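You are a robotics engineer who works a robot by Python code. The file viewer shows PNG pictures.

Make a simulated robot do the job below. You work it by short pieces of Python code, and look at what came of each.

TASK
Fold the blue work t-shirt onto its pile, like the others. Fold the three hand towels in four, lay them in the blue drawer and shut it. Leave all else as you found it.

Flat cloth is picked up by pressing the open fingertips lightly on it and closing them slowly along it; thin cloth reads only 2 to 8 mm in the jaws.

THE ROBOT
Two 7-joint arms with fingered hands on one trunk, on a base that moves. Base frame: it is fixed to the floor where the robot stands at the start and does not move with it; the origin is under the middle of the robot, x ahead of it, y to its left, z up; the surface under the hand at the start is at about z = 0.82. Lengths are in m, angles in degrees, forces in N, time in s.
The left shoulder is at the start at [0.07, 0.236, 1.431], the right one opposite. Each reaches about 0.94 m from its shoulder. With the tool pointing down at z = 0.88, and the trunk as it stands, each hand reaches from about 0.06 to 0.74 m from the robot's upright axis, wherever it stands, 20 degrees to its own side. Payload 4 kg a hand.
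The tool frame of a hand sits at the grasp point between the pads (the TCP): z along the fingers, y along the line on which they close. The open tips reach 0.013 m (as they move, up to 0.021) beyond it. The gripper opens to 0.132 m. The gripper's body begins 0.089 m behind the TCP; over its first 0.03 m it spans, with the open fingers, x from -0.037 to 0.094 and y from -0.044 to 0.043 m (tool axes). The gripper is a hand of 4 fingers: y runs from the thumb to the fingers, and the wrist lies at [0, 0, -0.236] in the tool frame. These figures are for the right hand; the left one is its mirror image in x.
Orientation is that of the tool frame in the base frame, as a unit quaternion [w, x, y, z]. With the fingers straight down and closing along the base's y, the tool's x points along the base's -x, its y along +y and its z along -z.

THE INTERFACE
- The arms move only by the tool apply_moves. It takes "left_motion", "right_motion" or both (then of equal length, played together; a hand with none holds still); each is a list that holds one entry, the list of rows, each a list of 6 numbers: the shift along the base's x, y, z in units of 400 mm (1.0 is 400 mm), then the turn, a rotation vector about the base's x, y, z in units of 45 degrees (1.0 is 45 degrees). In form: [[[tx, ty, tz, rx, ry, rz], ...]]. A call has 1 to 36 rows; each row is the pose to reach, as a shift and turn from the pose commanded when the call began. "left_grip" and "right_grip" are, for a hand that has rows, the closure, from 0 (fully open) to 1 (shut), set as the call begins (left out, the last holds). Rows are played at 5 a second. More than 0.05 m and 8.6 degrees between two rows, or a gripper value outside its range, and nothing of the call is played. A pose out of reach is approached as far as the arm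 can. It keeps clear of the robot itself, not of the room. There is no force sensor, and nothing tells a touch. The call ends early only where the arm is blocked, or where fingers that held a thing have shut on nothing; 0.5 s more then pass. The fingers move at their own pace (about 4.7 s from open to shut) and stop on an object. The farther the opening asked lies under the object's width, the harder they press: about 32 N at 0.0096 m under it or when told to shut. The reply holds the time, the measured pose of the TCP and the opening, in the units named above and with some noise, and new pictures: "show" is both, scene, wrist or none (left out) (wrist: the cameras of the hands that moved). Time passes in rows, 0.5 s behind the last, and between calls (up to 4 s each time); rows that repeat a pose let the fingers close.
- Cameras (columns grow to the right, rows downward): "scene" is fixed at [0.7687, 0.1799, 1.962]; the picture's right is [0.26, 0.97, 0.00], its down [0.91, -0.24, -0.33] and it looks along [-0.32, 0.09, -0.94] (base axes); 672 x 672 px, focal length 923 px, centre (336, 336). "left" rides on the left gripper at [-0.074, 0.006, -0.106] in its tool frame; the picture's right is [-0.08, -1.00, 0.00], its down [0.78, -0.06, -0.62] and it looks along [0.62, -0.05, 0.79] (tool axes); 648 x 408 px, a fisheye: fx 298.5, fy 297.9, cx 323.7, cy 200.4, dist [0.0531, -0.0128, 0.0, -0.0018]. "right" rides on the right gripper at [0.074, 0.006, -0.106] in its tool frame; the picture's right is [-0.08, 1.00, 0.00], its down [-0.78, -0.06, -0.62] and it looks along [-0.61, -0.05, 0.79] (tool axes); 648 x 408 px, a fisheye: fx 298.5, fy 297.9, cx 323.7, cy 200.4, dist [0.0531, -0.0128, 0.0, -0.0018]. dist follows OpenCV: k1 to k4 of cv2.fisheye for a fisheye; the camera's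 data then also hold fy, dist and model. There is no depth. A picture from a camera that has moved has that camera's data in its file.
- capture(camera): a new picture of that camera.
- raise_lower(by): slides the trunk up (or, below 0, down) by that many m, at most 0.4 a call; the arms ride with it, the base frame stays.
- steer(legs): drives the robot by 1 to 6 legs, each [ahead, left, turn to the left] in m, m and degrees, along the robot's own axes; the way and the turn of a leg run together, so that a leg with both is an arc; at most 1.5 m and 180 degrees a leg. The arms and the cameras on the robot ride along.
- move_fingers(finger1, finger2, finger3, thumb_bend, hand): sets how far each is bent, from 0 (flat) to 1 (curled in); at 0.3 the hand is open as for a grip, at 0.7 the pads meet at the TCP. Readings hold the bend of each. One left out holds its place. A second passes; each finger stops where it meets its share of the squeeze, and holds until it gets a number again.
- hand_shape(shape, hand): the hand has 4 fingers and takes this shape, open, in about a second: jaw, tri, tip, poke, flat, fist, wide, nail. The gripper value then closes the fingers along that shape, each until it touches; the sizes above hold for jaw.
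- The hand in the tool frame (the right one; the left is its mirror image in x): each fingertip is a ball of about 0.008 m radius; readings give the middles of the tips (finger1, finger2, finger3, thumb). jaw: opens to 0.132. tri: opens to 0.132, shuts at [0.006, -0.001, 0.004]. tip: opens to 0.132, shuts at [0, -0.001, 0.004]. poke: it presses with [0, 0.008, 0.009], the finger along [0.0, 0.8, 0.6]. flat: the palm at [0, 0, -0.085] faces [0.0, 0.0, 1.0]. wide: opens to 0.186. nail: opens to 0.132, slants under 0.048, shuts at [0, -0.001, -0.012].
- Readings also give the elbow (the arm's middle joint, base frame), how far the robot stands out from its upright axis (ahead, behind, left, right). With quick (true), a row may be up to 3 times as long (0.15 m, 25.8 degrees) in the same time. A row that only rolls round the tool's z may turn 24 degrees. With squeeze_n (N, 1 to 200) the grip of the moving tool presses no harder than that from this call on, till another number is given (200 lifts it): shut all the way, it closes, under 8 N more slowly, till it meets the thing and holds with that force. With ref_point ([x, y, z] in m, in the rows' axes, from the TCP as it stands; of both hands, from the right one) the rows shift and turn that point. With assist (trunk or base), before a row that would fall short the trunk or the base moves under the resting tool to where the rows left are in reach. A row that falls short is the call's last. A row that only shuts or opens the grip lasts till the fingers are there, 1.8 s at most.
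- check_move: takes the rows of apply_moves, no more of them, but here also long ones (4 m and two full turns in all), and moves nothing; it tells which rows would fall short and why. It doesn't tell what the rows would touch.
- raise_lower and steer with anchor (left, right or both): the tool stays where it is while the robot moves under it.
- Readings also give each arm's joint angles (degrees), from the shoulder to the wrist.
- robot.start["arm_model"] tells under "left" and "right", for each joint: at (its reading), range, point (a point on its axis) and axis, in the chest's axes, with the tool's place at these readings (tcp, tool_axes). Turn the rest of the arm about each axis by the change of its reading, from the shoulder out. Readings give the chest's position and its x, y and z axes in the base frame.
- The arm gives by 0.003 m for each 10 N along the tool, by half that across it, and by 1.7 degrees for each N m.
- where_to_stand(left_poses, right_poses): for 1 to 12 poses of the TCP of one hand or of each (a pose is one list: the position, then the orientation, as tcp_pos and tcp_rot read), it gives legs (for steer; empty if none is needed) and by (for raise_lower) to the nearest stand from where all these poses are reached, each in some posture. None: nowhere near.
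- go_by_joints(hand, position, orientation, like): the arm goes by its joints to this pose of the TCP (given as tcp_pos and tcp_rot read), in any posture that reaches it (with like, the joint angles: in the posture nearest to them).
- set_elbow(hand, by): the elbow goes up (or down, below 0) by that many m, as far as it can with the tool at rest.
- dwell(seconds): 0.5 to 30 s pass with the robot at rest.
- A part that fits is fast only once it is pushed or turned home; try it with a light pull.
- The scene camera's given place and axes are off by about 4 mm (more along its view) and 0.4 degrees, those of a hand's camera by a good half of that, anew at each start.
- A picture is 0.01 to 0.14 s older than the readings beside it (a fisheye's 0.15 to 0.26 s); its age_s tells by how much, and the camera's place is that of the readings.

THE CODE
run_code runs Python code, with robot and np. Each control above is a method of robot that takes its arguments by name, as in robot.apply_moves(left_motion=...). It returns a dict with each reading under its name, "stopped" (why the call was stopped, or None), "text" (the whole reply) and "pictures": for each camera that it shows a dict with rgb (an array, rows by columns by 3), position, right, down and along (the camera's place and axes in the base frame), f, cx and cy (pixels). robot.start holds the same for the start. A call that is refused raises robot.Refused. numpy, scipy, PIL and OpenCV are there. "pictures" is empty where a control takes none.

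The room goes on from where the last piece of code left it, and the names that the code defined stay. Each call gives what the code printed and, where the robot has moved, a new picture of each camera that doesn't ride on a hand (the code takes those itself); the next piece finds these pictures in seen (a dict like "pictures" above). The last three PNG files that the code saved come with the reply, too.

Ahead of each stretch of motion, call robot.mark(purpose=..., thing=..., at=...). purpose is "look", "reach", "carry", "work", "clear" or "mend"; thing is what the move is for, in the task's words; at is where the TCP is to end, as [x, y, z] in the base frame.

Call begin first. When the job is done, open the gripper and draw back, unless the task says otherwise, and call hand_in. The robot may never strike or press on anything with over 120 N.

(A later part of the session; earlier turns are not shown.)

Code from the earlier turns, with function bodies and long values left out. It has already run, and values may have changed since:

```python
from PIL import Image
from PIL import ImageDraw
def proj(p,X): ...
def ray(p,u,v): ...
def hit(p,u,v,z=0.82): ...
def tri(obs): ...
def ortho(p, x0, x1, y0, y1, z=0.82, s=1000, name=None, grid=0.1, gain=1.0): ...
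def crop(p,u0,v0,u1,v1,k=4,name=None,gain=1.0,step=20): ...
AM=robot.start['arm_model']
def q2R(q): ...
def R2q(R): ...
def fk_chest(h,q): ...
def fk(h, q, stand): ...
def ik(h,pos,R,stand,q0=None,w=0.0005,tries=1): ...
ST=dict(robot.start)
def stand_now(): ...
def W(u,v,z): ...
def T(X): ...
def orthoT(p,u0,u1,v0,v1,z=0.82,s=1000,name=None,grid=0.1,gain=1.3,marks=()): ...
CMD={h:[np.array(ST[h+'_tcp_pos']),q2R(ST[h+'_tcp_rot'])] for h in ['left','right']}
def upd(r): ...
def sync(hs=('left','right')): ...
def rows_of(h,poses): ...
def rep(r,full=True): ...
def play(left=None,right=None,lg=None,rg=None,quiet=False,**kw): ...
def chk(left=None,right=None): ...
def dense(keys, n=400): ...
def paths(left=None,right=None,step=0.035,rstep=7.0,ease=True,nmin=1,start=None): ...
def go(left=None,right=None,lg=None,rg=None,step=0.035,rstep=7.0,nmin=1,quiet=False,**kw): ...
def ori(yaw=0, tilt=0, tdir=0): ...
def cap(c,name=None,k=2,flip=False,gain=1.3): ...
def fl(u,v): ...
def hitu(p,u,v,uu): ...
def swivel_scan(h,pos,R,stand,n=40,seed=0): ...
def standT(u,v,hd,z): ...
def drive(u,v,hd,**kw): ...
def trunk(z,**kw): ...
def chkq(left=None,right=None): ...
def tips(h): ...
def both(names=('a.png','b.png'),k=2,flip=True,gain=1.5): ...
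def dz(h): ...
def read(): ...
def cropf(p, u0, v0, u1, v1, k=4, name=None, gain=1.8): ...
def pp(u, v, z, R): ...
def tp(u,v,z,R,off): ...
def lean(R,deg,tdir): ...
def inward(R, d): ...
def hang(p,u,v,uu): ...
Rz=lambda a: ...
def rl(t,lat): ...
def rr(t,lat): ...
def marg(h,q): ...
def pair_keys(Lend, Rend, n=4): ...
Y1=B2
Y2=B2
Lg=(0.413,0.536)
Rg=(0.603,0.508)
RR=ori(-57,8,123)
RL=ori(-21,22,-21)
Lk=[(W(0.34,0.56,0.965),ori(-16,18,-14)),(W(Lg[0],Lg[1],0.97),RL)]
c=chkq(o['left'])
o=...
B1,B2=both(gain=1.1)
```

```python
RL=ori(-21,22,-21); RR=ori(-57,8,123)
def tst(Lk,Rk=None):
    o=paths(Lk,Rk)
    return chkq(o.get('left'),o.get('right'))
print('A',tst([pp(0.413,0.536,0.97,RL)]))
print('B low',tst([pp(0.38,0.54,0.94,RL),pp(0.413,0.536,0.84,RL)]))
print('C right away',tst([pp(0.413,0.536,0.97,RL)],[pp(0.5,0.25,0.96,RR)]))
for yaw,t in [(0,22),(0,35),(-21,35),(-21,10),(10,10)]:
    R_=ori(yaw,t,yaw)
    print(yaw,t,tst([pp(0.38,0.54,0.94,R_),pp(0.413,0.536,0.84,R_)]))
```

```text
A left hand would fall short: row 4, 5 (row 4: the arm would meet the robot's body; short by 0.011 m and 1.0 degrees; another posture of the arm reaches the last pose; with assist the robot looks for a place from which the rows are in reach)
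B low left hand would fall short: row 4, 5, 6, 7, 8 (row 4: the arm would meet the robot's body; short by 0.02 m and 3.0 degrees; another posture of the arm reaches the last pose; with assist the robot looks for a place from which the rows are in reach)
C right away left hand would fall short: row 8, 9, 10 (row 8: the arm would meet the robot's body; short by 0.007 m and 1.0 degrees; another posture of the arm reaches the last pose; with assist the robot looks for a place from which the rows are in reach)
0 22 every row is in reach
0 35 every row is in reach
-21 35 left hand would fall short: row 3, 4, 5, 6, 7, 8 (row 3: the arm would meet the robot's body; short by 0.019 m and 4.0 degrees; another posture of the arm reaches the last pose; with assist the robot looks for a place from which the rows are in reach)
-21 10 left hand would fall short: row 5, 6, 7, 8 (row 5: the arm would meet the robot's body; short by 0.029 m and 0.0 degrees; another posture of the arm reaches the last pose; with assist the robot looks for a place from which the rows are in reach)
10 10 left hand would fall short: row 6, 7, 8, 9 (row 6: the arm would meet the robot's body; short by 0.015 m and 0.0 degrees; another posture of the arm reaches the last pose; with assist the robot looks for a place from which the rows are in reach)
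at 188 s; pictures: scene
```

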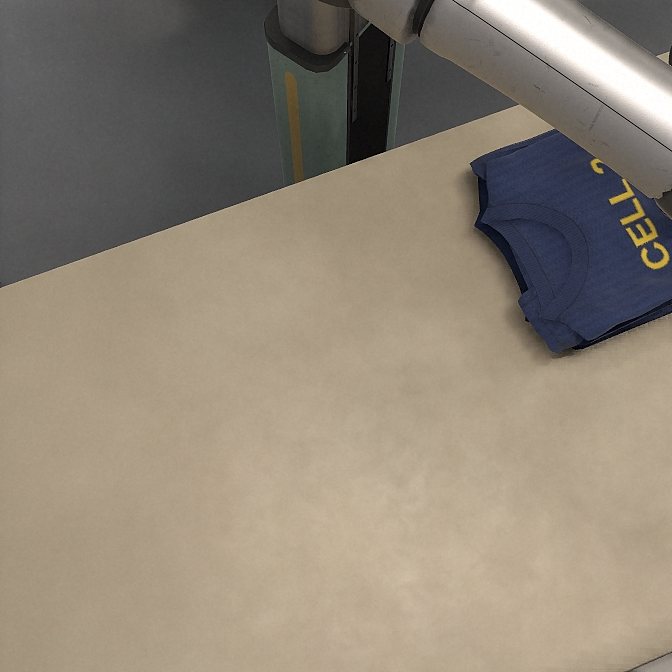

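```python
orthoT(B2,0.33,0.73,0.42,0.78,z=0.824,s=2500,name='a.png',grid=0.05,gain=1.1,marks=[(0.603,0.508),(0.413,0.536)])
for px in [(530,565),(640,560),(740,565),(850,597),(1000,715),(1088,810),(535,680)]:
    print(px,T(hit(B2,*fl(*px),0.824)).round(4))
for px in [(582,778),(578,812),(850,812)]:
    print('L',px,T(hit(B1,*fl(*px),0.824)).round(4))
print('pile',[T(hit(B1,*fl(*px),z)).round(3) for px,z in [((893,652),0.83),((830,630),0.87),((600,722),0.85),((430,772),0.86)]])
print(np.round(ST['left_fingertips'],3),np.round(ST['right_fingertips'],3))
print(AM['right']['range'],AM['left']['range'])
```

```text
(530, 565) [0.65   0.5266 0.824 ]
(640, 560) [0.6098 0.5008 0.824 ]
(740, 565) [0.5705 0.482  0.824 ]
(850, 597) [0.5203 0.4729 0.824 ]
(1000, 715) [0.4325 0.4936 0.824 ]
(1088, 810) [0.3667 0.5196 0.824 ]
(535, 680) [0.6217 0.5675 0.824 ]
L (582, 778) [0.3655 0.5214 0.824 ]
L (578, 812) [0.3791 0.5168 0.824 ]
L (850, 812) [0.4108 0.6246 0.824 ]
pile [array([0.349, 0.66 , 0.83 ]), array([0.33 , 0.619, 0.87 ]), array([0.342, 0.534, 0.85 ]), array([0.349, 0.472, 0.86 ])]
[[-0.022  0.103 -0.012]
 [ 0.     0.047  0.004]
 [ 0.023  0.103 -0.012]
 [ 0.    -0.047  0.004]] [[ 0.023  0.103 -0.012]
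 [ 0.     0.027  0.005]
 [-0.023  0.101 -0.01 ]
 [ 0.    -0.029  0.002]]
[[-66.0, 170.0], [-23.0, 147.0], [-147.0, 147.0], [2.0, 144.0], [-84.0, 84.0], [-115.0, 115.0], [-172.0, 172.0]] [[-66.0, 170.0], [-23.0, 147.0], [-147.0, 147.0], [2.0, 144.0], [-84.0, 84.0], [-115.0, 115.0], [-172.0, 172.0]]
at 188 s; pictures: a.png
```

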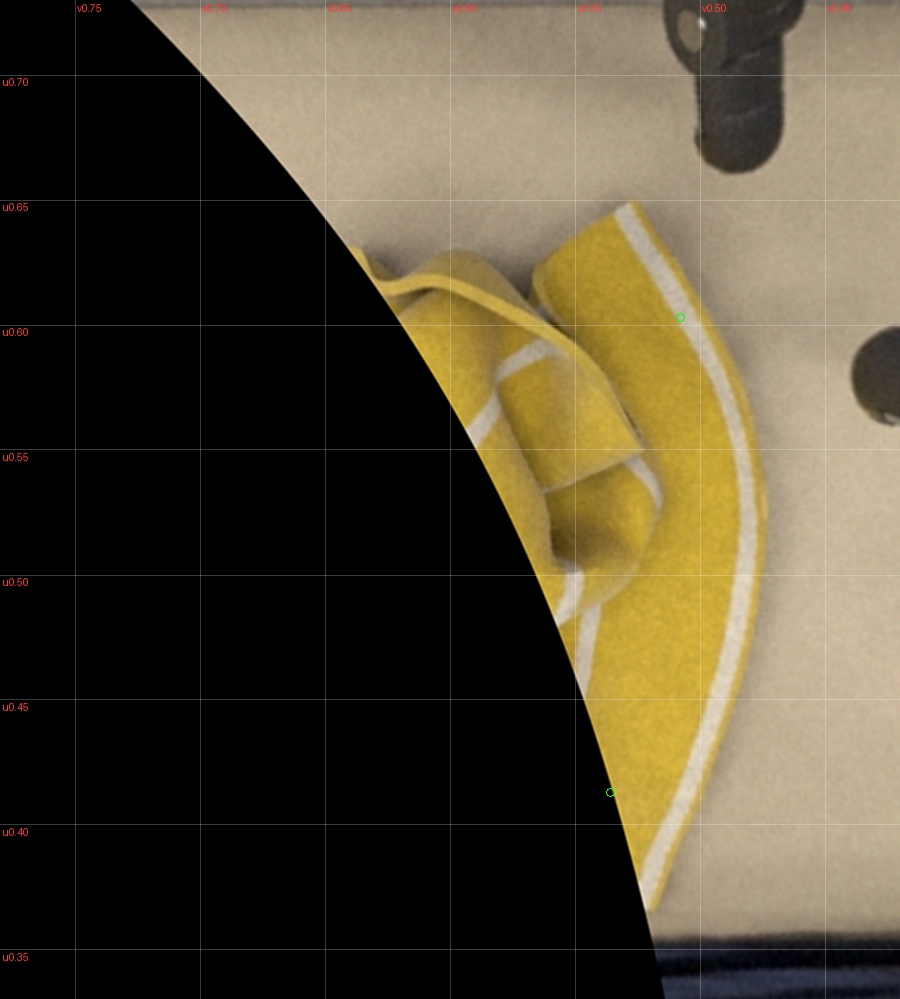

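```python
robot.mark(purpose='reach',thing='yellow hand towel',at=[float(x) for x in W(0.61,0.517,0.835)])
r=trunk(1.315,anchor='left')
for yaw,t in [(0,22),(-10,22),(-20,22),(-20,12),(-20,30)]:
    R_=ori(yaw,t,yaw)
    print(yaw,t,tst([pp(0.385,0.545,0.935,R_),pp(0.418,0.537,0.83,R_)],[pp(0.6096,0.5174,0.828,RR)]))
B2=cap('right','b.png',2,True,1.1)
```

```text
t=190.2 stopped=None
 L uvz=[0.2771 0.5573 0.9554] err_mm=[0. 0. 0.] 0.0deg w=0.0775 q=[12.4, 0.5, -35.6, 120.0, 13.3, -115.5, 65.5] elb=[-0.08  0.58  0.98]
 R uvz=[0.6019 0.5121 0.8866] err_mm=[0. 0. 0.] 0.0deg w=0.0386 q=[84.0, 1.3, -135.2, 18.9, -59.6, 46.5, 121.0] elb=[0.36 0.33 1.26]
 base=[0.0281, 0.4715, 38.3] chest z=1.3145 out=[0.83, 0.29, 0.3, 0.31]
0 22 left hand would fall short: row 5, 6, 7, 8 (row 5: the arm would meet the robot's body; short by 0.019 m and 0.0 degrees; another posture of the arm reaches the last pose; with assist the robot looks for a place from which the rows are in reach) | right hand would fall short: row 5, 6, 7, 8 (row 5: joint 3 at its end (1 is at the shoulder); short by 0.007 m and 0.0 degrees; another posture of the arm reaches the last pose; with assist the robot looks for a place from which the rows are in reach)
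-10 22 left hand would fall short: row 4, 5, 6, 7, 8 (row 4: the arm would meet the robot's body; short by 0.03 m and 4.0 degrees; another posture of the arm reaches the last pose; with assist the robot looks for a place from which the rows are in reach) | right hand would fall short: row 5, 6, 7, 8 (row 5: joint 3 at its end (1 is at the shoulder); short by 0.007 m and 0.0 degrees; another posture of the arm reaches the last pose; with assist the robot looks for a place from which the rows are in reach)
-20 22 left hand would fall short: row 3, 5, 6, 7, 8 (row 3: the arm would meet the robot's body; short by 0.016 m and 1.0 degrees; another posture of the arm reaches the last pose; with assist the robot looks for a place from which the rows are in reach) | right hand would fall short: row 5, 6, 7, 8 (row 5: joint 3 at its end (1 is at the shoulder); short by 0.008 m and 0.0 degrees; another posture of the arm reaches the last pose; with assist the robot looks for a place from which the rows are in reach)
-20 12 left hand would fall short: row 4, 6, 7, 8 (row 4: the arm would meet the robot's body; short by 0.029 m and 2.0 degrees; another posture of the arm reaches the last pose; with assist the robot looks for a place from which the rows are in reach) | right hand would fall short: row 5, 6, 7, 8 (row 5: joint 3 at its end (1 is at the shoulder); short by 0.007 m and 0.0 degrees; another posture of the arm reaches the last pose; with assist the robot looks for a place from which the rows are in reach)
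-20 30 left hand would fall short: row 3, 4, 5, 6, 7, 8 (row 3: the arm would meet the robot's body; short by 0.02 m and 3.0 degrees; another posture of the arm reaches the last pose; with assist the robot looks for a place from which the rows are in reach) | right hand would fall short: row 5, 6, 7, 8 (row 5: joint 3 at its end (1 is at the shoulder); short by 0.007 m and 0.0 degrees; another posture of the arm reaches the last pose; with assist the robot looks for a place from which the rows are in reach)
at 190 s; pictures: scene, b.png
```

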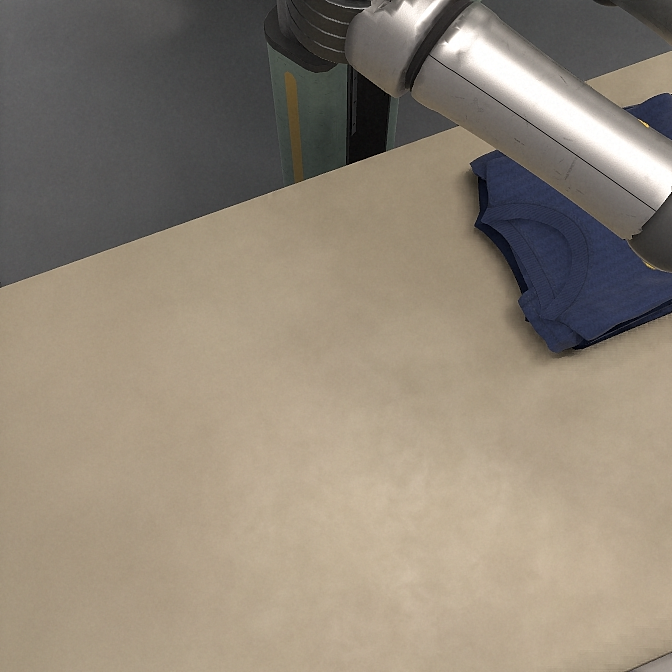

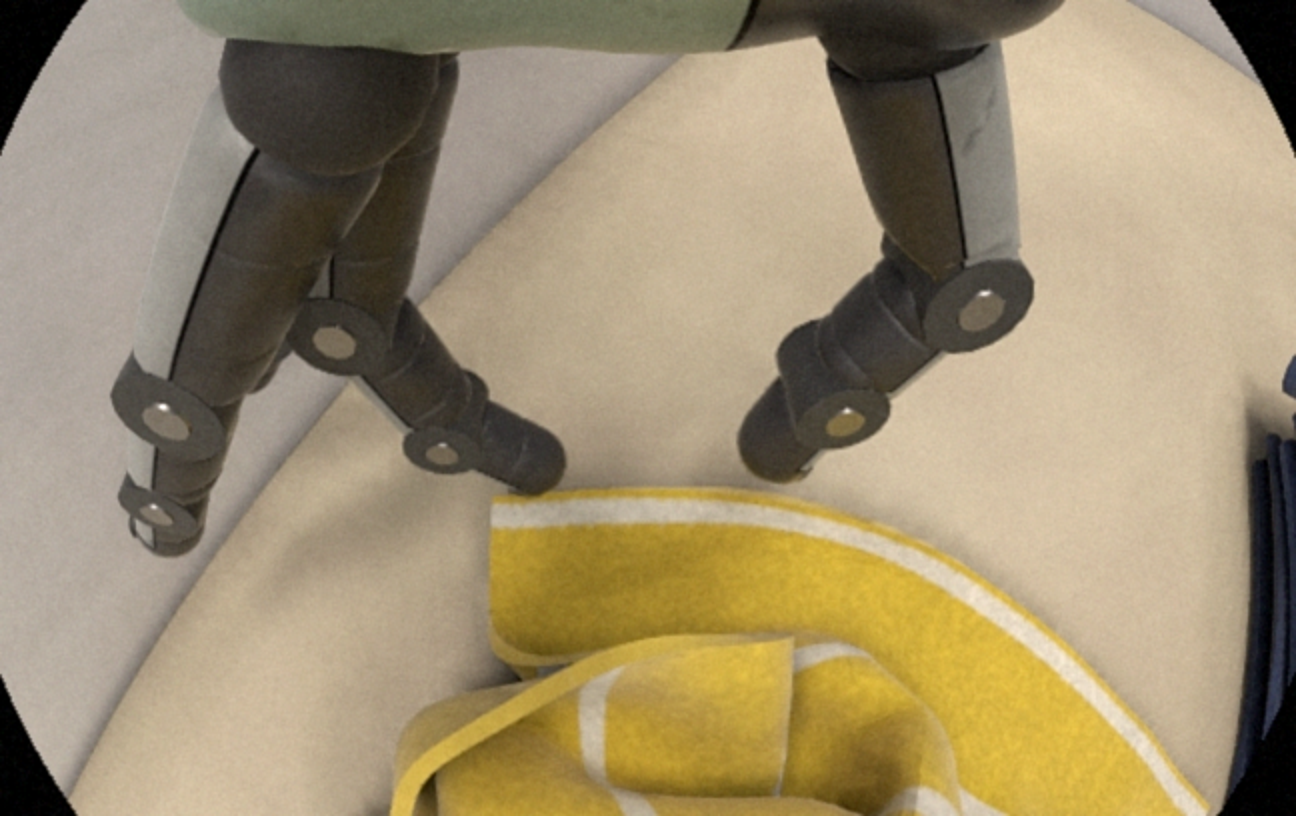

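```python
st=stand_now()
for nm,h,P in [('R','right',pp(0.6096,0.5174,0.83,RR)),('Rnow','right',tuple(CMD['right'])),('L','left',pp(0.418,0.537,0.83,ori(-20,18,-20))),('Lmid','left',pp(0.40,0.54,0.92,ori(-20,18,-20))),('Lnow','left',tuple(CMD['left']))]:
    o=swivel_scan(h,P[0],P[1],st,30)
    o.sort(key=lambda a:a[1][2])
    print(nm)
    for m,q,e in o[::max(1,len(o)//7)]: print('  ',round(m),q.round(0),e.round(2))
```

```text
R
   20 [ 55.  -3.   8.  29.   1. -84.  -5.] [0.33 0.31 1.14]
   19 [ 56.  -4.   8.  27.  13. -83. -15.] [0.32 0.32 1.15]
   18 [ 57.  -5.   9.  25.  18. -82. -20.] [0.33 0.32 1.15]
   18 [ 58.  -5.  10.  24.  20. -81. -22.] [0.33 0.32 1.16]
   18 [ 59.  -5.  10.  22.  22. -80. -24.] [0.33 0.32 1.16]
   17 [ 59.  -6.  11.  21.  24. -79. -26.] [0.33 0.33 1.17]
   17 [ 61.  -6.  12.  19.  26. -78. -28.] [0.33 0.33 1.17]
   16 [ 61.  -6.  12.  18.  27. -78. -29.] [0.33 0.33 1.17]
   15 [ 62.  -6.  13.  17.  28. -77. -30.] [0.33 0.33 1.18]
Rnow
   17 [ 54.  -6.   3.  39.  34. -94. -32.] [0.31 0.32 1.14]
   17 [ 55.  -6.   3.  38.  36. -93. -35.] [0.31 0.33 1.14]
   18 [ 53.  -5.   3.  41.  29. -95. -28.] [0.31 0.32 1.13]
   18 [ 53.  -5.   3.  41.  27. -95. -27.] [0.31 0.32 1.13]
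   16 [ 56.  -7.   4.  35.  42. -92. -40.] [0.32 0.33 1.15]
   16 [ 58.  -7.   5.  32.  46. -90. -44.] [0.32 0.33 1.16]
   15 [ 59.  -8.   6.  30.  49. -89. -47.] [0.32 0.34 1.17]
   15 [ 60.  -8.   7.  28.  50. -88. -48.] [0.32 0.34 1.17]
   15 [ 61.  -8.   8.  27.  51. -87. -50.] [0.32 0.34 1.17]
L
   12 [ 33.  -6. -27.  69. -72. -72. 140.] [0.04 0.61 1.04]
   2 [ 19. -21. -24.  77.  40. -85.  26.] [0.01 0.49 1.02]
   2 [ 19. -21. -24.  77.  42. -85.  25.] [0.01 0.49 1.02]
   2 [ 19. -21. -24.  77.  42. -85.  25.] [0.01 0.49 1.02]
   5 [ 18. -18. -23.  80.  23. -87.  42.] [0.   0.5  1.01]
   5 [ 17. -18. -23.  80.  16. -87.  49.] [-0.    0.51  1.01]
   6 [ 17. -17. -22.  80.  11. -87.  53.] [-0.    0.51  1.01]
   7 [ 17. -16. -21.  81.   0. -87.  62.] [-0.01  0.51  1.01]
   8 [ 19. -15. -17.  79. -26. -87.  85.] [-0.    0.53  1.01]
Lmid
   5 [  33.   -9.  -46.   84.   78. -110.   12.] [0.04 0.58 1.04]
   8 [  30.  -10.  -42.   86.   67. -107.   18.] [0.03 0.57 1.03]
   10 [  27.  -11.  -39.   88.   58. -105.   24.] [0.02 0.56 1.03]
   11 [  25.  -12.  -36.   90.   48. -104.   31.] [0.02 0.55 1.02]
   11 [  24.  -12.  -34.   91.   41. -103.   36.] [0.01 0.55 1.02]
   10 [  22.  -13.  -31.   92.   31. -102.   43.] [0.01 0.54 1.02]
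   9 [  21.  -14.  -29.   93.   25. -102.   47.] [0.   0.53 1.01]
   6 [  19.  -17.  -22.   94.    1. -101.   63.] [0.   0.51 1.01]
   4 [  18.  -19.  -17.   94.  -12. -101.   71.] [0.   0.5  1.01]
Lnow
at 190 s; pictures: none, as the robot has not moved
```

```python
def scan2(h,P,st,n=40,seed=0):
    rs=np.random.RandomState(seed); out=[]
    m=AM[h]; lo=np.array(m['range'])[:,0]; hi=np.array(m['range'])[:,1]
    for k in range(n):
        q0=np.array([rs.uniform(20,100),rs.uniform(-10,50),rs.uniform(-145,10),60,rs.uniform(-80,80),rs.uniform(-100,100),rs.uniform(-150,150)])
        q,e=ik(h,P[0],P[1],st,q0,w=1e-4)
        if e<1e-3: out.append((np.min(np.minimum(q-lo,hi-q)),q,T(fk(h,q,st)[2][3])))
    out.sort(key=lambda a:a[2][2]); return out
def show(o,k=7):
    for m,q,e in o[::max(1,len(o)//k)]: print('  ',round(m),q.round(0),e.round(2))
for z in (1.315,1.27):
    st=stand_now(); st[3]=z
    print('trunk',z)
    for nm,h,P in [('R','right',pp(0.6096,0.5174,0.83,RR)),('L','left',pp(0.418,0.537,0.83,ori(-20,18,-20))),('Lmid','left',pp(0.39,0.55,0.94,ori(-20,25,-20)))]:
        print(nm); show(scan2(h,P,st,40))
```

```text
trunk 1.315
R
   21 [ 55.  -2.   7.  28.  -9. -83.   4.] [0.33 0.3  1.14]
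   22 [ 55.  -1.   7.  27. -11. -83.   7.] [0.33 0.3  1.14]
   22 [ 56.  -1.   7.  27. -12. -83.   7.] [0.33 0.3  1.15]
   23 [ 56.  -0.   6.  25. -17. -82.  13.] [0.34 0.3  1.15]
   19 [ 58.   1.   5.  21. -23. -80.  18.] [0.35 0.29 1.16]
   15 [ 61.   2.   3.  17. -27. -77.  22.] [0.35 0.29 1.17]
   14 [ 62.  -6.  13.  16.  28. -77. -30.] [0.33 0.33 1.18]
   10 [ 63.   2.   1.  12. -29. -74.  24.] [0.36 0.3  1.19]
   9 [ 64.   2.   1.  11. -29. -73.  24.] [0.36 0.3  1.19]
   2 [ 67.   2.  -1.   4. -28. -70.  23.] [0.37 0.3  1.21]
L
   7 [ 18. -16. -19.  80. -10. -87.  71.] [-0.01  0.52  1.01]
   6 [ 17. -17. -22.  80.  10. -87.  53.] [-0.    0.51  1.01]
   9 [ 21. -14. -16.  78. -36. -86.  94.] [0.   0.54 1.01]
   2 [ 19. -21. -24.  77.  42. -85.  25.] [0.01 0.49 1.02]
   9 [ 43.   1. -45.  68. -75. -56. 156.] [0.05 0.66 1.08]
   2 [ 54.   7. -66.  69. -70. -38. 170.] [0.07 0.7  1.12]
   11 [  82.    5. -114.   76.  -47.   -7. -161.] [0.12 0.72 1.26]
   13 [  94.   -2. -134.   78.  -32.    2. -146.] [0.14 0.69 1.32]
Lmid
   7 [  15.  -16.  -23.  102.   18. -100.   46.] [-0.02  0.51  1.  ]
   9 [  16.  -14.  -25.  101.   27. -100.   41.] [-0.02  0.52  1.  ]
   10 [  17.  -13.  -28.  100.   35. -101.   35.] [-0.01  0.53  1.  ]
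   11 [  23.   -9.  -36.   97.   62. -104.   18.] [0.   0.56 1.01]
   5 [  71.   20.  -79.   96.  -70.  -25. -167.] [0.05 0.79 1.21]
   19 [  94.   18. -111.   99.  -48.  -11. -153.] [0.08 0.78 1.33]
   20 [ 105.   12. -127.  101.  -34.   -6. -144.] [0.09 0.75 1.39]
   3 [ 116.    1. -144.  102.  -17.   -2. -133.] [0.11 0.7  1.44]
trunk 1.27
R
   19 [ 53.  -4.   7.  40.   1. -93.  -4.] [0.32 0.31 1.09]
   20 [ 53.  -3.   9.  39. -11. -92.   7.] [0.32 0.3  1.09]
   21 [ 53.  -2.   9.  38. -15. -92.  10.] [0.32 0.3  1.09]
   22 [ 55.  -1.   9.  36. -24. -91.  18.] [0.33 0.3  1.09]
   17 [ 56.  -6.   5.  35.  27. -91. -27.] [0.32 0.32 1.1 ]
   24 [ 58.   1.   8.  28. -38. -87.  32.] [0.35 0.29 1.11]
   15 [ 65.   4.   1.  17. -47. -78.  41.] [0.37 0.29 1.15]
   7 [ 69.   4.  -3.   9. -48. -73.  43.] [0.37 0.29 1.17]
   6 [ 69.   4.  -4.   8. -48. -72.  42.] [0.37 0.29 1.18]
   2 [ 71.   4.  -6.   4. -47. -70.  42.] [0.38 0.3  1.19]
L
   6 [ 19. -17. -22.  86.   5. -94.  59.] [0.   0.51 0.97]
   6 [ 20. -17. -25.  85.  20. -94.  47.] [0.01 0.52 0.97]
   6 [ 21. -17. -28.  84.  31. -94.  38.] [0.01 0.52 0.97]
   3 [ 26. -20. -31.  76.  68. -93.   7.] [0.04 0.51 0.99]
   2 [ 27. -21. -31.  75.  73. -93.   1.] [0.05 0.51 1.  ]
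   3 [  75.    9.  -92.   78.  -64.  -18. -169.] [0.1  0.74 1.18]
   17 [  89.    6. -115.   81.  -48.   -4. -155.] [0.12 0.73 1.25]
   14 [  99.   -1. -133.   83.  -33.    3. -143.] [0.14 0.69 1.31]
Lmid
   7 [  19.  -16.  -23.  104.   17. -106.   49.] [-0.    0.52  0.97]
   6 [  18.  -17.  -22.  105.   12. -106.   52.] [-0.    0.51  0.97]
   8 [  21.  -12.  -29.  104.   31. -107.   41.] [0.   0.54 0.97]
   6 [  26.   -8.  -36.  102.   51. -109.   30.] [0.01 0.57 0.98]
   5 [  71.   19.  -72.   97.  -79.  -25. -163.] [0.06 0.78 1.17]
   18 [  92.   20. -100.  101.  -58.  -12. -154.] [0.07 0.79 1.28]
   27 [ 106.   15. -119.  103.  -42.   -4. -145.] [0.08 0.77 1.35]
   6 [ 121.    3. -141.  104.  -19.    2. -132.] [0.09 0.7  1.43]
at 190 s; pictures: none, as the robot has not moved
```

```python
import re
def tst2(Lk,Rk=None):
    s=tst(Lk,Rk); return re.sub(r'; another posture.*?in reach','',s)
for yaw,t in [(-20,24),(-10,24),(0,24),(8,24)]:
    for latm in (10,20,30):
        Re=ori(yaw,t,yaw); Rm=lean(ori(yaw,t+6,yaw),latm,90+yaw)
        print(yaw,t,latm,tst2([pp(0.39,0.555,0.94,Rm),pp(0.42,0.545,0.875,lean(Re,latm*0.7,90+yaw)),pp(0.418,0.537,0.83,Re)]))
```

```text
-20 24 10 left hand would fall short: row 4, 5, 6, 7, 8 (row 4: the arm would meet the robot's body; short by 0.01 m and 2.0 degrees)
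-20 24 20 left hand would fall short: row 7 (row 7: the arm would meet the robot's body; short by 0.009 m and 2.0 degrees)
-20 24 30 left hand would fall short: row 10 (row 10: the arm would meet the robot's body; short by 0.013 m and 7.0 degrees)
-10 24 10 left hand would fall short: row 6 (row 6: the arm would meet the robot's body; short by 0.007 m and 1.0 degrees)
-10 24 20 left hand would fall short: row 8 (row 8: the arm would meet the robot's body; short by 0.012 m and 4.0 degrees)
-10 24 30 left hand would fall short: row 10 (row 10: the arm would meet the robot's body; short by 0.006 m and 3.0 degrees)
0 24 10 left hand would fall short: row 8 (row 8: the arm would meet the robot's body; short by 0.009 m and 1.0 degrees)
0 24 20 every row is in reach
0 24 30 every row is in reach
8 24 10 every row is in reach
8 24 20 every row is in reach
8 24 30 every row is in reach
at 190 s; pictures: scene
```

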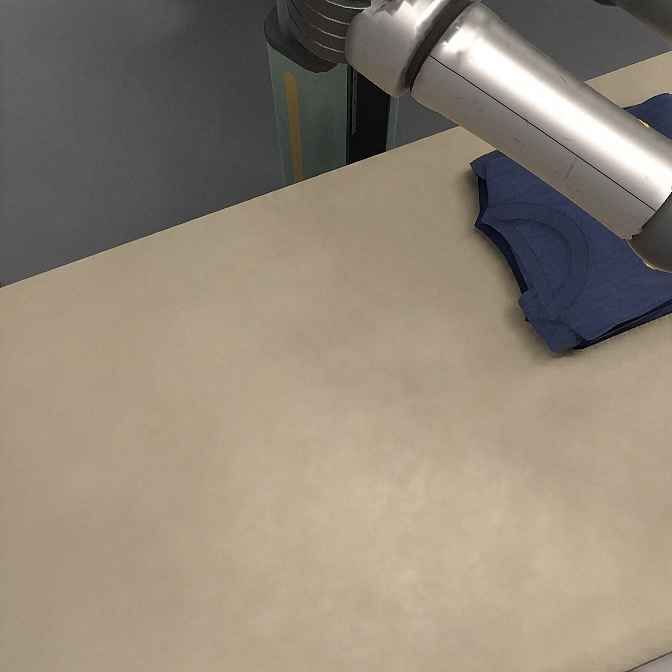

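```python
for px in [(492,495),(640,487),(760,492),(880,525),(1050,640),(492,630)]:
    print(px,T(hit(B2,*fl(*px),0.824)).round(4))
Lw=pp(0.33,0.55,1.0,ori(0,35,15))
print(tst2([Lw],[pp(0.6096,0.5174,0.882,RR)]))
print(tst2([Lw],[pp(0.6096,0.5174,0.872,RR)]))
print(tips('right'))
```

```text
(492, 495) [0.6521 0.5235 0.824 ]
(640, 487) [0.6116 0.4971 0.824 ]
(760, 492) [0.5766 0.4799 0.824 ]
(880, 525) [0.5357 0.4717 0.824 ]
(1050, 640) [0.4633 0.4829 0.824 ]
(492, 630) [0.6272 0.5599 0.824 ]
every row is in reach
every row is in reach
[[0.67637661 0.58579536 0.90116361]
 [0.62391856 0.52735706 0.88173458]
 [0.69914937 0.54723797 0.89328079]
 [0.577402   0.49691986 0.88428933]]
at 190 s; pictures: scene
```

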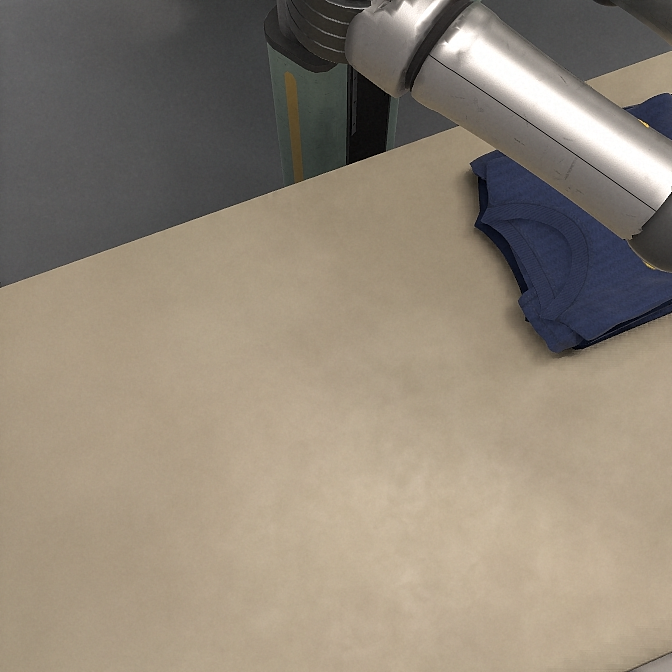

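```python
B2o=dict(B2); B2o['position']=B2['position']+ (W(0.6023,0.5133,0.9601)-W(0.6019,0.5121,0.8866))
print(T(B2['position']),T(hit(B2o,*fl(530,565),0.824)))
for a,b in [((530,565),(492,495)),((530,587),(492,527)),((743,672),(793,638)),((1088,810),(1212,811))]:
    X,e=tri([(B2o,*fl(*a)),(B2,*fl(*b))]); print(T(X).round(4),e)
# edge: for new-view edge pixels find the height at which they fall on the old-view edge
old=np.array([(530,565),(640,560),(700,560),(740,565),(800,579),(850,597),(920,648),(1000,715),(1088,810)],float)
for b in [(560,490),(640,487),(700,487),(760,492),(820,505),(880,525),(960,570),(1050,640),(1130,718)]:
    best=None
    for z in np.arange(0.80,0.88,0.001):
        q=proj(B2o,hit(B2,*fl(*b),z)); x=(647-q[0])*2+0.5; y=(407-q[1])*2+0.5
        d=abs(y-np.interp(x,old[:,0],old[:,1]))
        if best is None or d<best[0]: best=(d,z)
    print(b,round(best[0],1),T(hit(B2,*fl(*b),best[1])).round(3))
```

```text
[0.57570598 0.56380018 1.0018    ] [0.65041389 0.52679398 0.824     ]
[0.644  0.5289 0.8438] [array([-1.1,  0.6]), array([ 1.5, -0.8])]
[0.6412 0.5357 0.8365] [array([-1.1,  0.6]), array([ 1.4, -0.9])]
[0.5551 0.5315 0.874 ] [array([0.4, 0.6]), array([-0.7, -1. ])]
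[0.3797 0.5225 0.8389] [array([-0. ,  0.3]), array([ 0.1, -0.5])]
(560, 490) 0.1 [0.624 0.52  0.855]
(640, 487) 0.1 [0.606 0.508 0.854]
(700, 487) 0.1 [0.591 0.501 0.854]
(760, 492) 0.1 [0.576 0.494 0.854]
(820, 505) 0.1 [0.56  0.489 0.852]
(880, 525) 0.1 [0.54  0.483 0.845]
(960, 570) 0.1 [0.51  0.481 0.839]
(1050, 640) 0.1 [0.473 0.49  0.839]
(1130, 718) 0.2 [0.429 0.501 0.834]
at 190 s; pictures: none, as the robot has not moved
```

```python
print([T(hit(B2o,*fl(*p),0.82)).round(4) for p in [(180,815),(480,375),(775,48)]])
print([T(hit(B2,*fl(*p),0.82)).round(4) for p in [(80,790),(420,305),(685,58)]])
B1,B2=both(gain=1.1)
im=Image.open('b.png').crop((350,380,1296,816)); im=im.resize((im.width*3//2,im.height*3//2),Image.BICUBIC); im.save('b.png')
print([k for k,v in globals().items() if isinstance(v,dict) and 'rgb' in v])
```

```text
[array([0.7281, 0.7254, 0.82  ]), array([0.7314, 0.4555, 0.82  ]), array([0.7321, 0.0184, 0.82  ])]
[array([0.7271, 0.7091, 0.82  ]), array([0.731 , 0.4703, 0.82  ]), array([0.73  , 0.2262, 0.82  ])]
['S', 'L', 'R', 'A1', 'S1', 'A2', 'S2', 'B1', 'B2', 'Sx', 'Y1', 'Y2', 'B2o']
at 190 s; pictures: a.png, b.png
```

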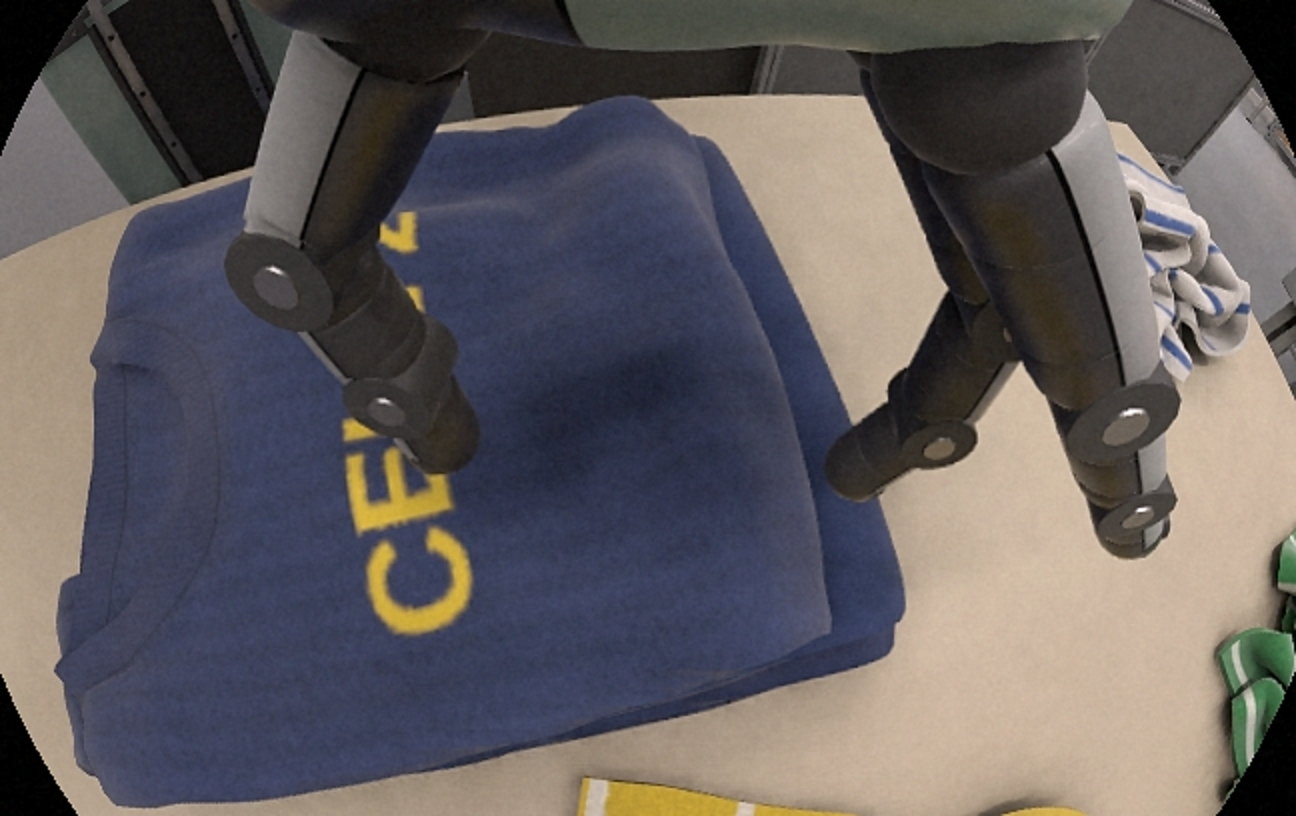

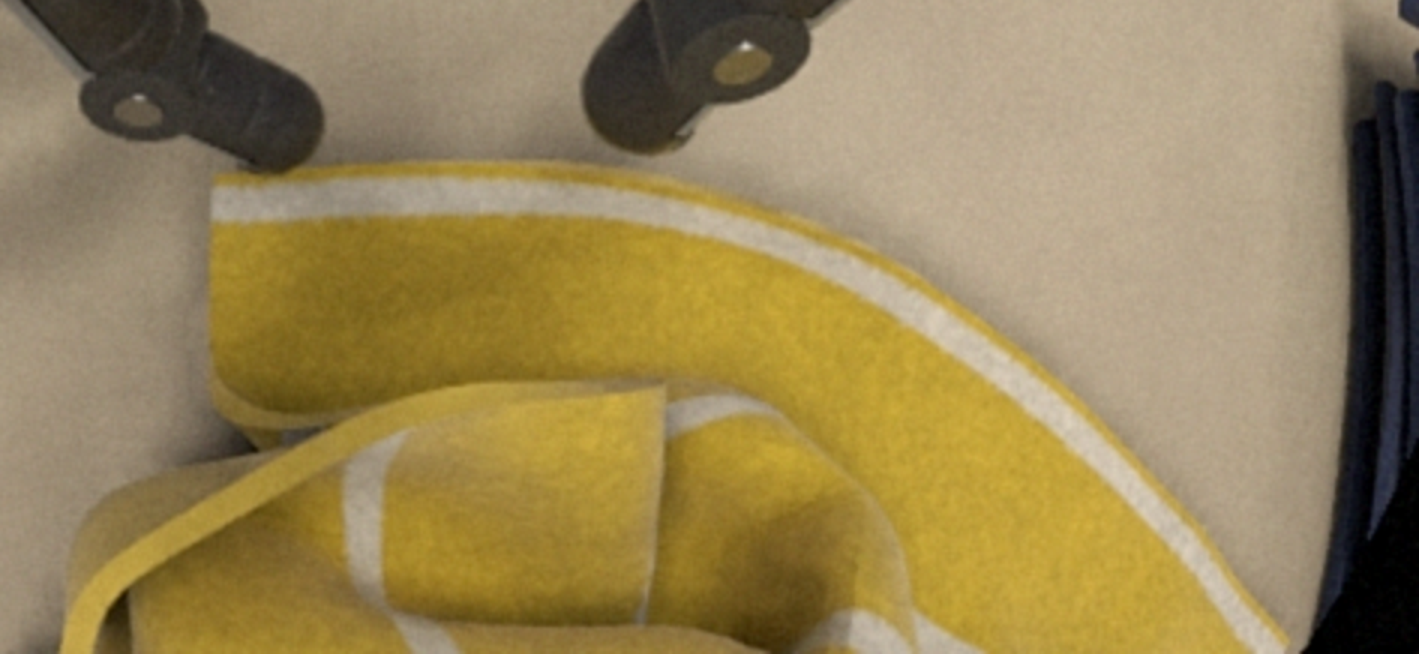

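```python
def vw(p,X,name,r=110,k=5,marks=(),flip=True,gain=1.1):
    c=proj(p,W(*X)); x0=int(c[0]-r);y0=int(c[1]-r*0.75)
    im=(255*(p['rgb']/255.)**(1/gain)).astype(np.uint8)
    I=Image.fromarray(im).crop((x0,y0,x0+2*r,y0+int(1.5*r))).resize((2*r*k,int(1.5*r)*k),Image.BICUBIC)
    D=ImageDraw.Draw(I)
    for m in marks:
        q=(proj(p,W(*m))-[x0,y0]+0.5)*k; D.ellipse([q[0]-4,q[1]-4,q[0]+4,q[1]+4],outline=(255,0,0),width=2)
    if flip: I=I.rotate(180)
    I.save(name); Wd,H=I.size
    def back(x,y):
        if flip: x,y=Wd-x,H-y
        return (x/k+x0-0.5,y/k+y0-0.5)
    return back
mk=[(0.644,0.529,0.844),(0.606,0.508,0.854),(0.56,0.489,0.852),(0.51,0.481,0.839),(0.366,0.521,0.824)]
for n in ['Y1','Y2','A1','A2','L','R']:
    p=globals()[n]; print(n,T(p['position']).round(3),proj(p,W(0.58,0.53,0.84)).round(0))
b1=vw(Y1,(0.55,0.55,0.84),'a.png',marks=mk); b2=vw(Y2,(0.55,0.55,0.84),'b.png',marks=mk)
```

```text
Y1 [0.236 0.586 1.056] [280. 296.]
Y2 [0.325 0.608 1.057] [265. 258.]
A1 [0.16  0.426 1.052] [-10000. -10000.]
A2 [-0.202  0.456  1.054] [ 58. 275.]
L [0.384 0.318 1.092] [-10000. -10000.]
R [ 0.216 -0.202  1.086] [690. 211.]
at 190 s; pictures: a.png, b.png
```

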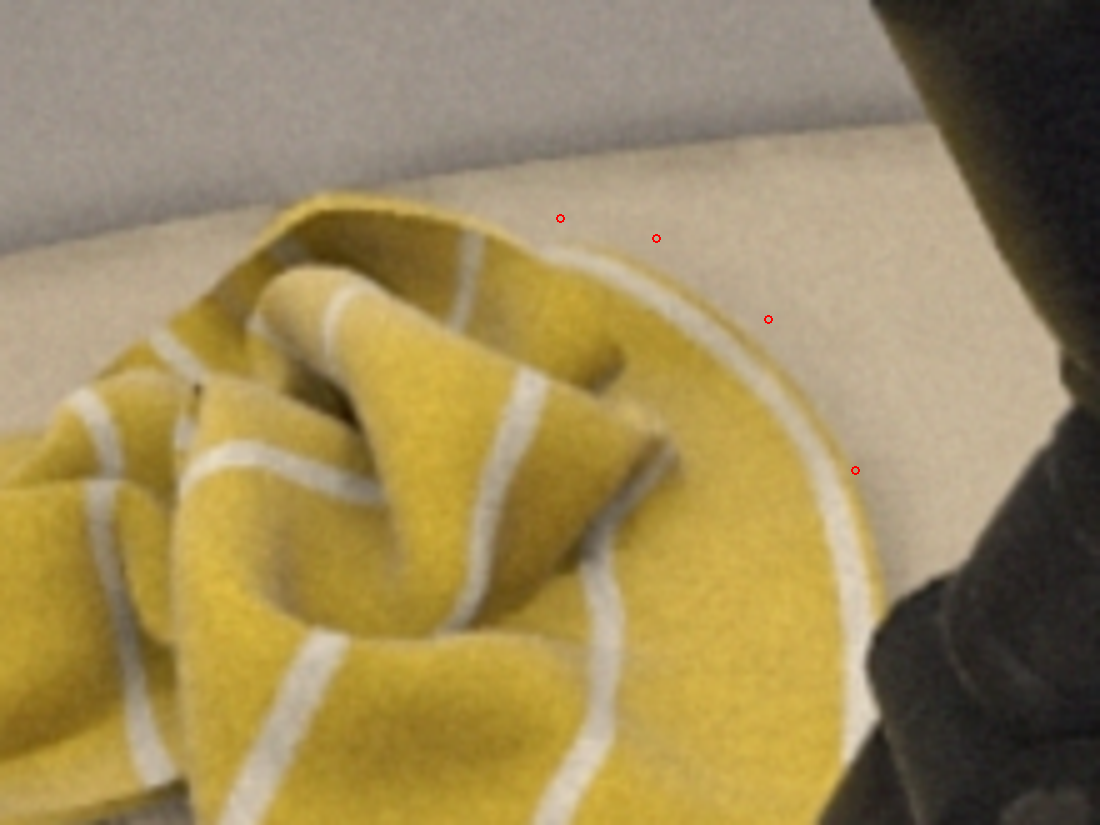

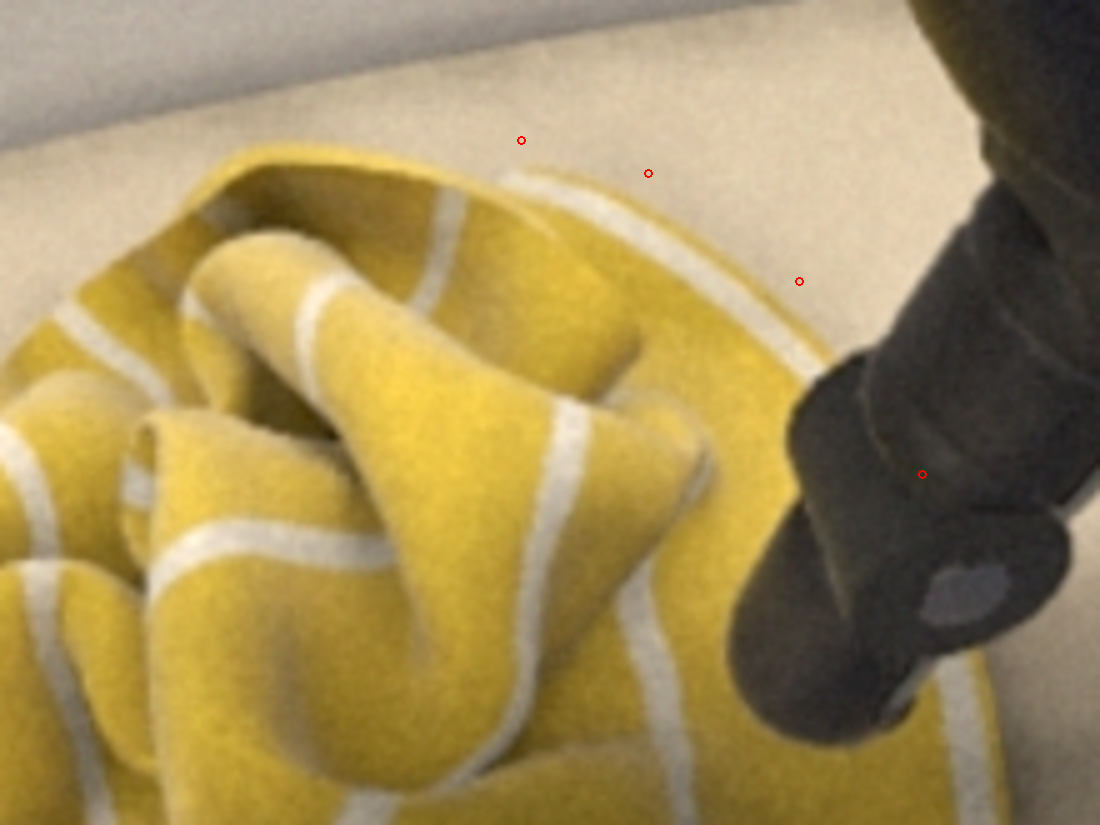

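```python
def curve_hit(pA,pxs,pB,curve,zs=np.arange(0.80,0.89,0.0005)):
    cv=np.array(curve,float); t=np.linspace(0,len(cv)-1,300); cv=np.stack([np.interp(t,np.arange(len(cv)),cv[:,j]) for j in (0,1)],1)
    for b in pxs:
        best=min(((np.min(np.linalg.norm(cv-proj(pB,hit(pA,*b,z)),axis=1)),z) for z in zs))
        print(round(best[0],1),T(hit(pA,*b,best[1])).round(4))
pxs=[fl(*b) for b in [(492,495),(560,490),(640,487),(700,487),(760,492),(820,505),(880,525),(960,570)]]
curve_hit(B2,pxs,Y2,[b2(*x) for x in [(500,165),(530,168),(600,185),(680,232),(760,295),(830,360),(900,460),(980,650)]])
curve_hit(B2,pxs,Y1,[b1(*x) for x in [(540,240),(570,243),(640,265),(720,318),(790,385),(850,480),(885,600)]])
```

```text
0.1 [0.649  0.5251 0.831 ]
0.1 [0.6294 0.5147 0.837 ]
0.1 [0.6095 0.5011 0.8345]
0.1 [0.5943 0.4892 0.8275]
0.1 [0.5766 0.4782 0.8205]
0.1 [0.5549 0.4651 0.805 ]
2.6 [0.5345 0.4688 0.8185]
2.4 [0.5121 0.484  0.844 ]
0.1 [0.6484 0.5254 0.8325]
0.0 [0.6299 0.5142 0.8355]
0.1 [0.6096 0.5009 0.834 ]
0.1 [0.5941 0.4899 0.829 ]
0.1 [0.5766 0.4785 0.821 ]
1.6 [0.5545 0.4634 0.8015]
3.4 [0.5345 0.4688 0.8185]
1.6 [0.5095 0.4807 0.8375]
at 190 s; pictures: none, as the robot has not moved
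```

```python
RR2=lean(RR,2,33)
Lw=pp(0.31,0.55,1.0,ori(0,30,10))
s=tst2([Lw],[pp(0.608,0.515,0.875,RR2)]); print(s)
if 'every' in s:
    go([Lw],[pp(0.608,0.515,0.875,RR2)])
    trunk(ST['chest position'][2]-0.04)
    print(tips('right').round(4))
    print(tst2(None,[pp(0.608,0.515,0.828,RR2)]))
    B2=cap('right','b.png',2,True,1.1)
```

```text
every row is in reach
t=192.3 stopped=None
 L uvz=[0.309  0.549  1.0044] err_mm=[ 1.4 -0.6  0.1] 0.1deg w=0.0775 q=[17.4, 6.8, -44.5, 126.0, 16.0, -106.6, 91.0] elb=[-0.08  0.62  0.99]
 R uvz=[0.6085 0.5133 0.8801] err_mm=[ 0.2 -1.1  0.2] 0.4deg w=0.0386 q=[82.9, 1.9, -130.1, 17.9, -60.7, 41.0, 117.8] elb=[0.36 0.33 1.25]
 base=[0.0281, 0.4715, 38.3] chest z=1.3147 out=[0.83, 0.29, 0.34, 0.31]
t=193.4 stopped=None
 L uvz=[0.3084 0.5487 0.965 ] err_mm=[0. 0. 0.] 0.0deg w=0.0775 q=[17.4, 6.8, -44.5, 126.0, 16.0, -106.6, 91.0] elb=[-0.08  0.62  0.95]
 R uvz=[0.6078 0.5128 0.8408] err_mm=[0. 0. 0.] 0.0deg w=0.0386 q=[82.9, 2.1, -129.8, 18.1, -60.9, 40.6, 117.6] elb=[0.36 0.33 1.21]
 base=[0.0281, 0.4715, 38.3] chest z=1.2747 out=[0.83, 0.29, 0.34, 0.31]
[[0.6816 0.5864 0.859 ]
 [0.63   0.5282 0.8369]
 [0.7047 0.548  0.8513]
 [0.5835 0.4976 0.8374]]
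every row is in reach
at 193 s; pictures: scene, b.png
```

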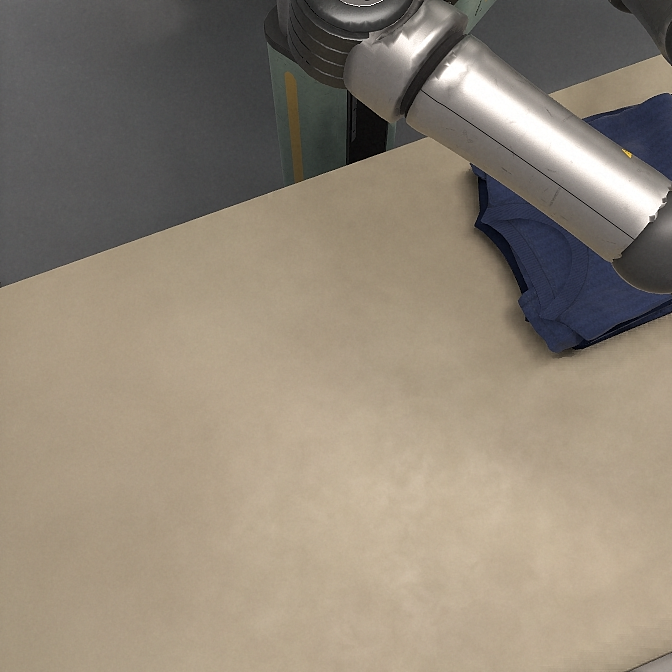

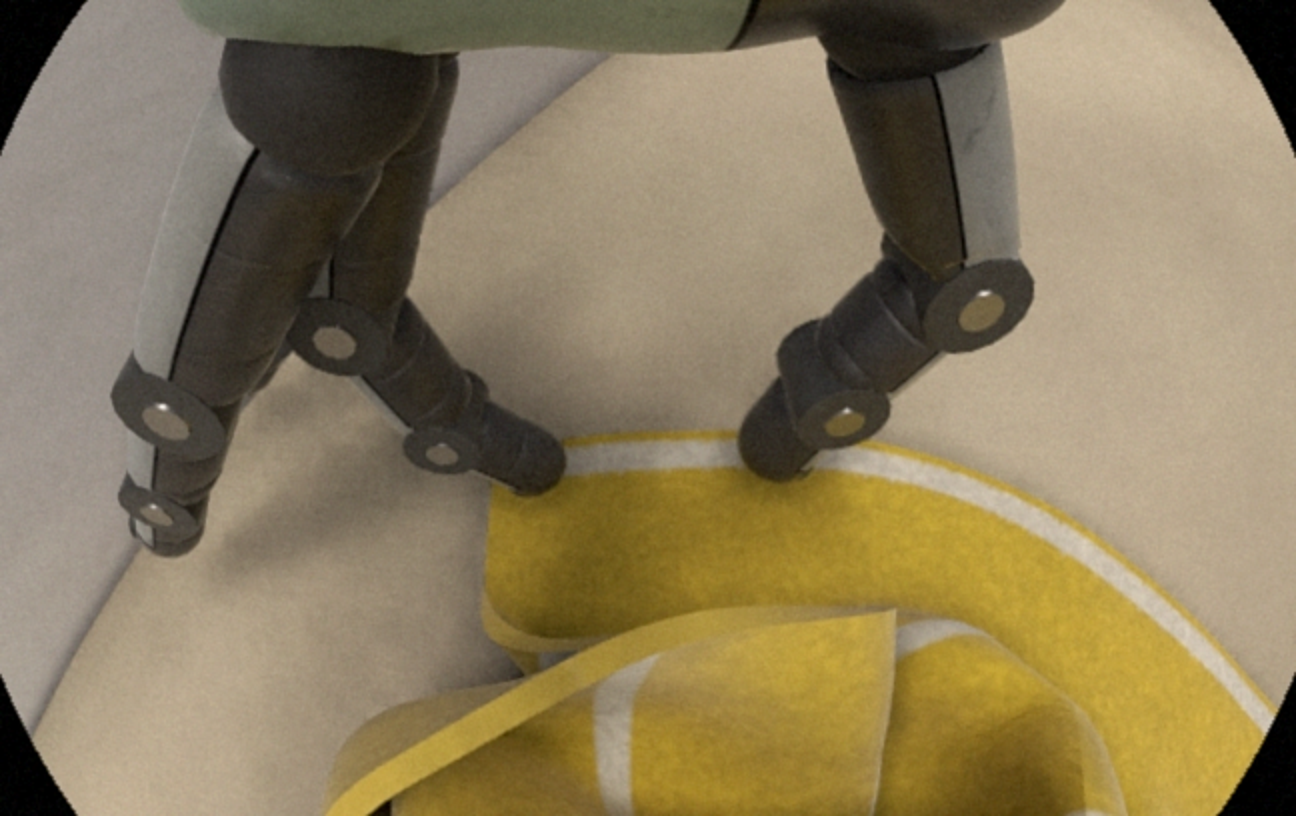

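```python
P=pp(0.6055,0.5175,0.828,RR2)
go(None,[P],nmin=2,quiet=True); print('dz',dz('right'))
if dz('right')<1.5:
    P=pp(0.6055,0.5175,0.8255,RR2); play(None,[P],quiet=True); print('dz',dz('right'))
play(None,[P]*8,rg=1.0,squeeze_n=14)
B2=cap('right','b.png',2,True,1.1)
```

```text
dz 5.151675879048745
t=197.8 stopped=None
 L uvz=[0.3081 0.5491 0.9647] err_mm=[-0.4  0.3 -0.3] 0.1deg w=0.0775 q=[17.4, 6.7, -44.4, 125.8, 16.0, -106.5, 90.8] elb=[-0.07  0.62  0.95]
 R uvz=[0.6057 0.5176 0.8373] err_mm=[0.  0.8 4.4] 0.3deg w=0.0099 q=[82.4, 1.6, -130.7, 17.6, -59.4, 41.6, 119.4] elb=[0.36 0.33 1.21]
 base=[0.0281, 0.4715, 38.3] chest z=1.2749 out=[0.82, 0.29, 0.34, 0.31]
at 198 s; pictures: scene, b.png
```

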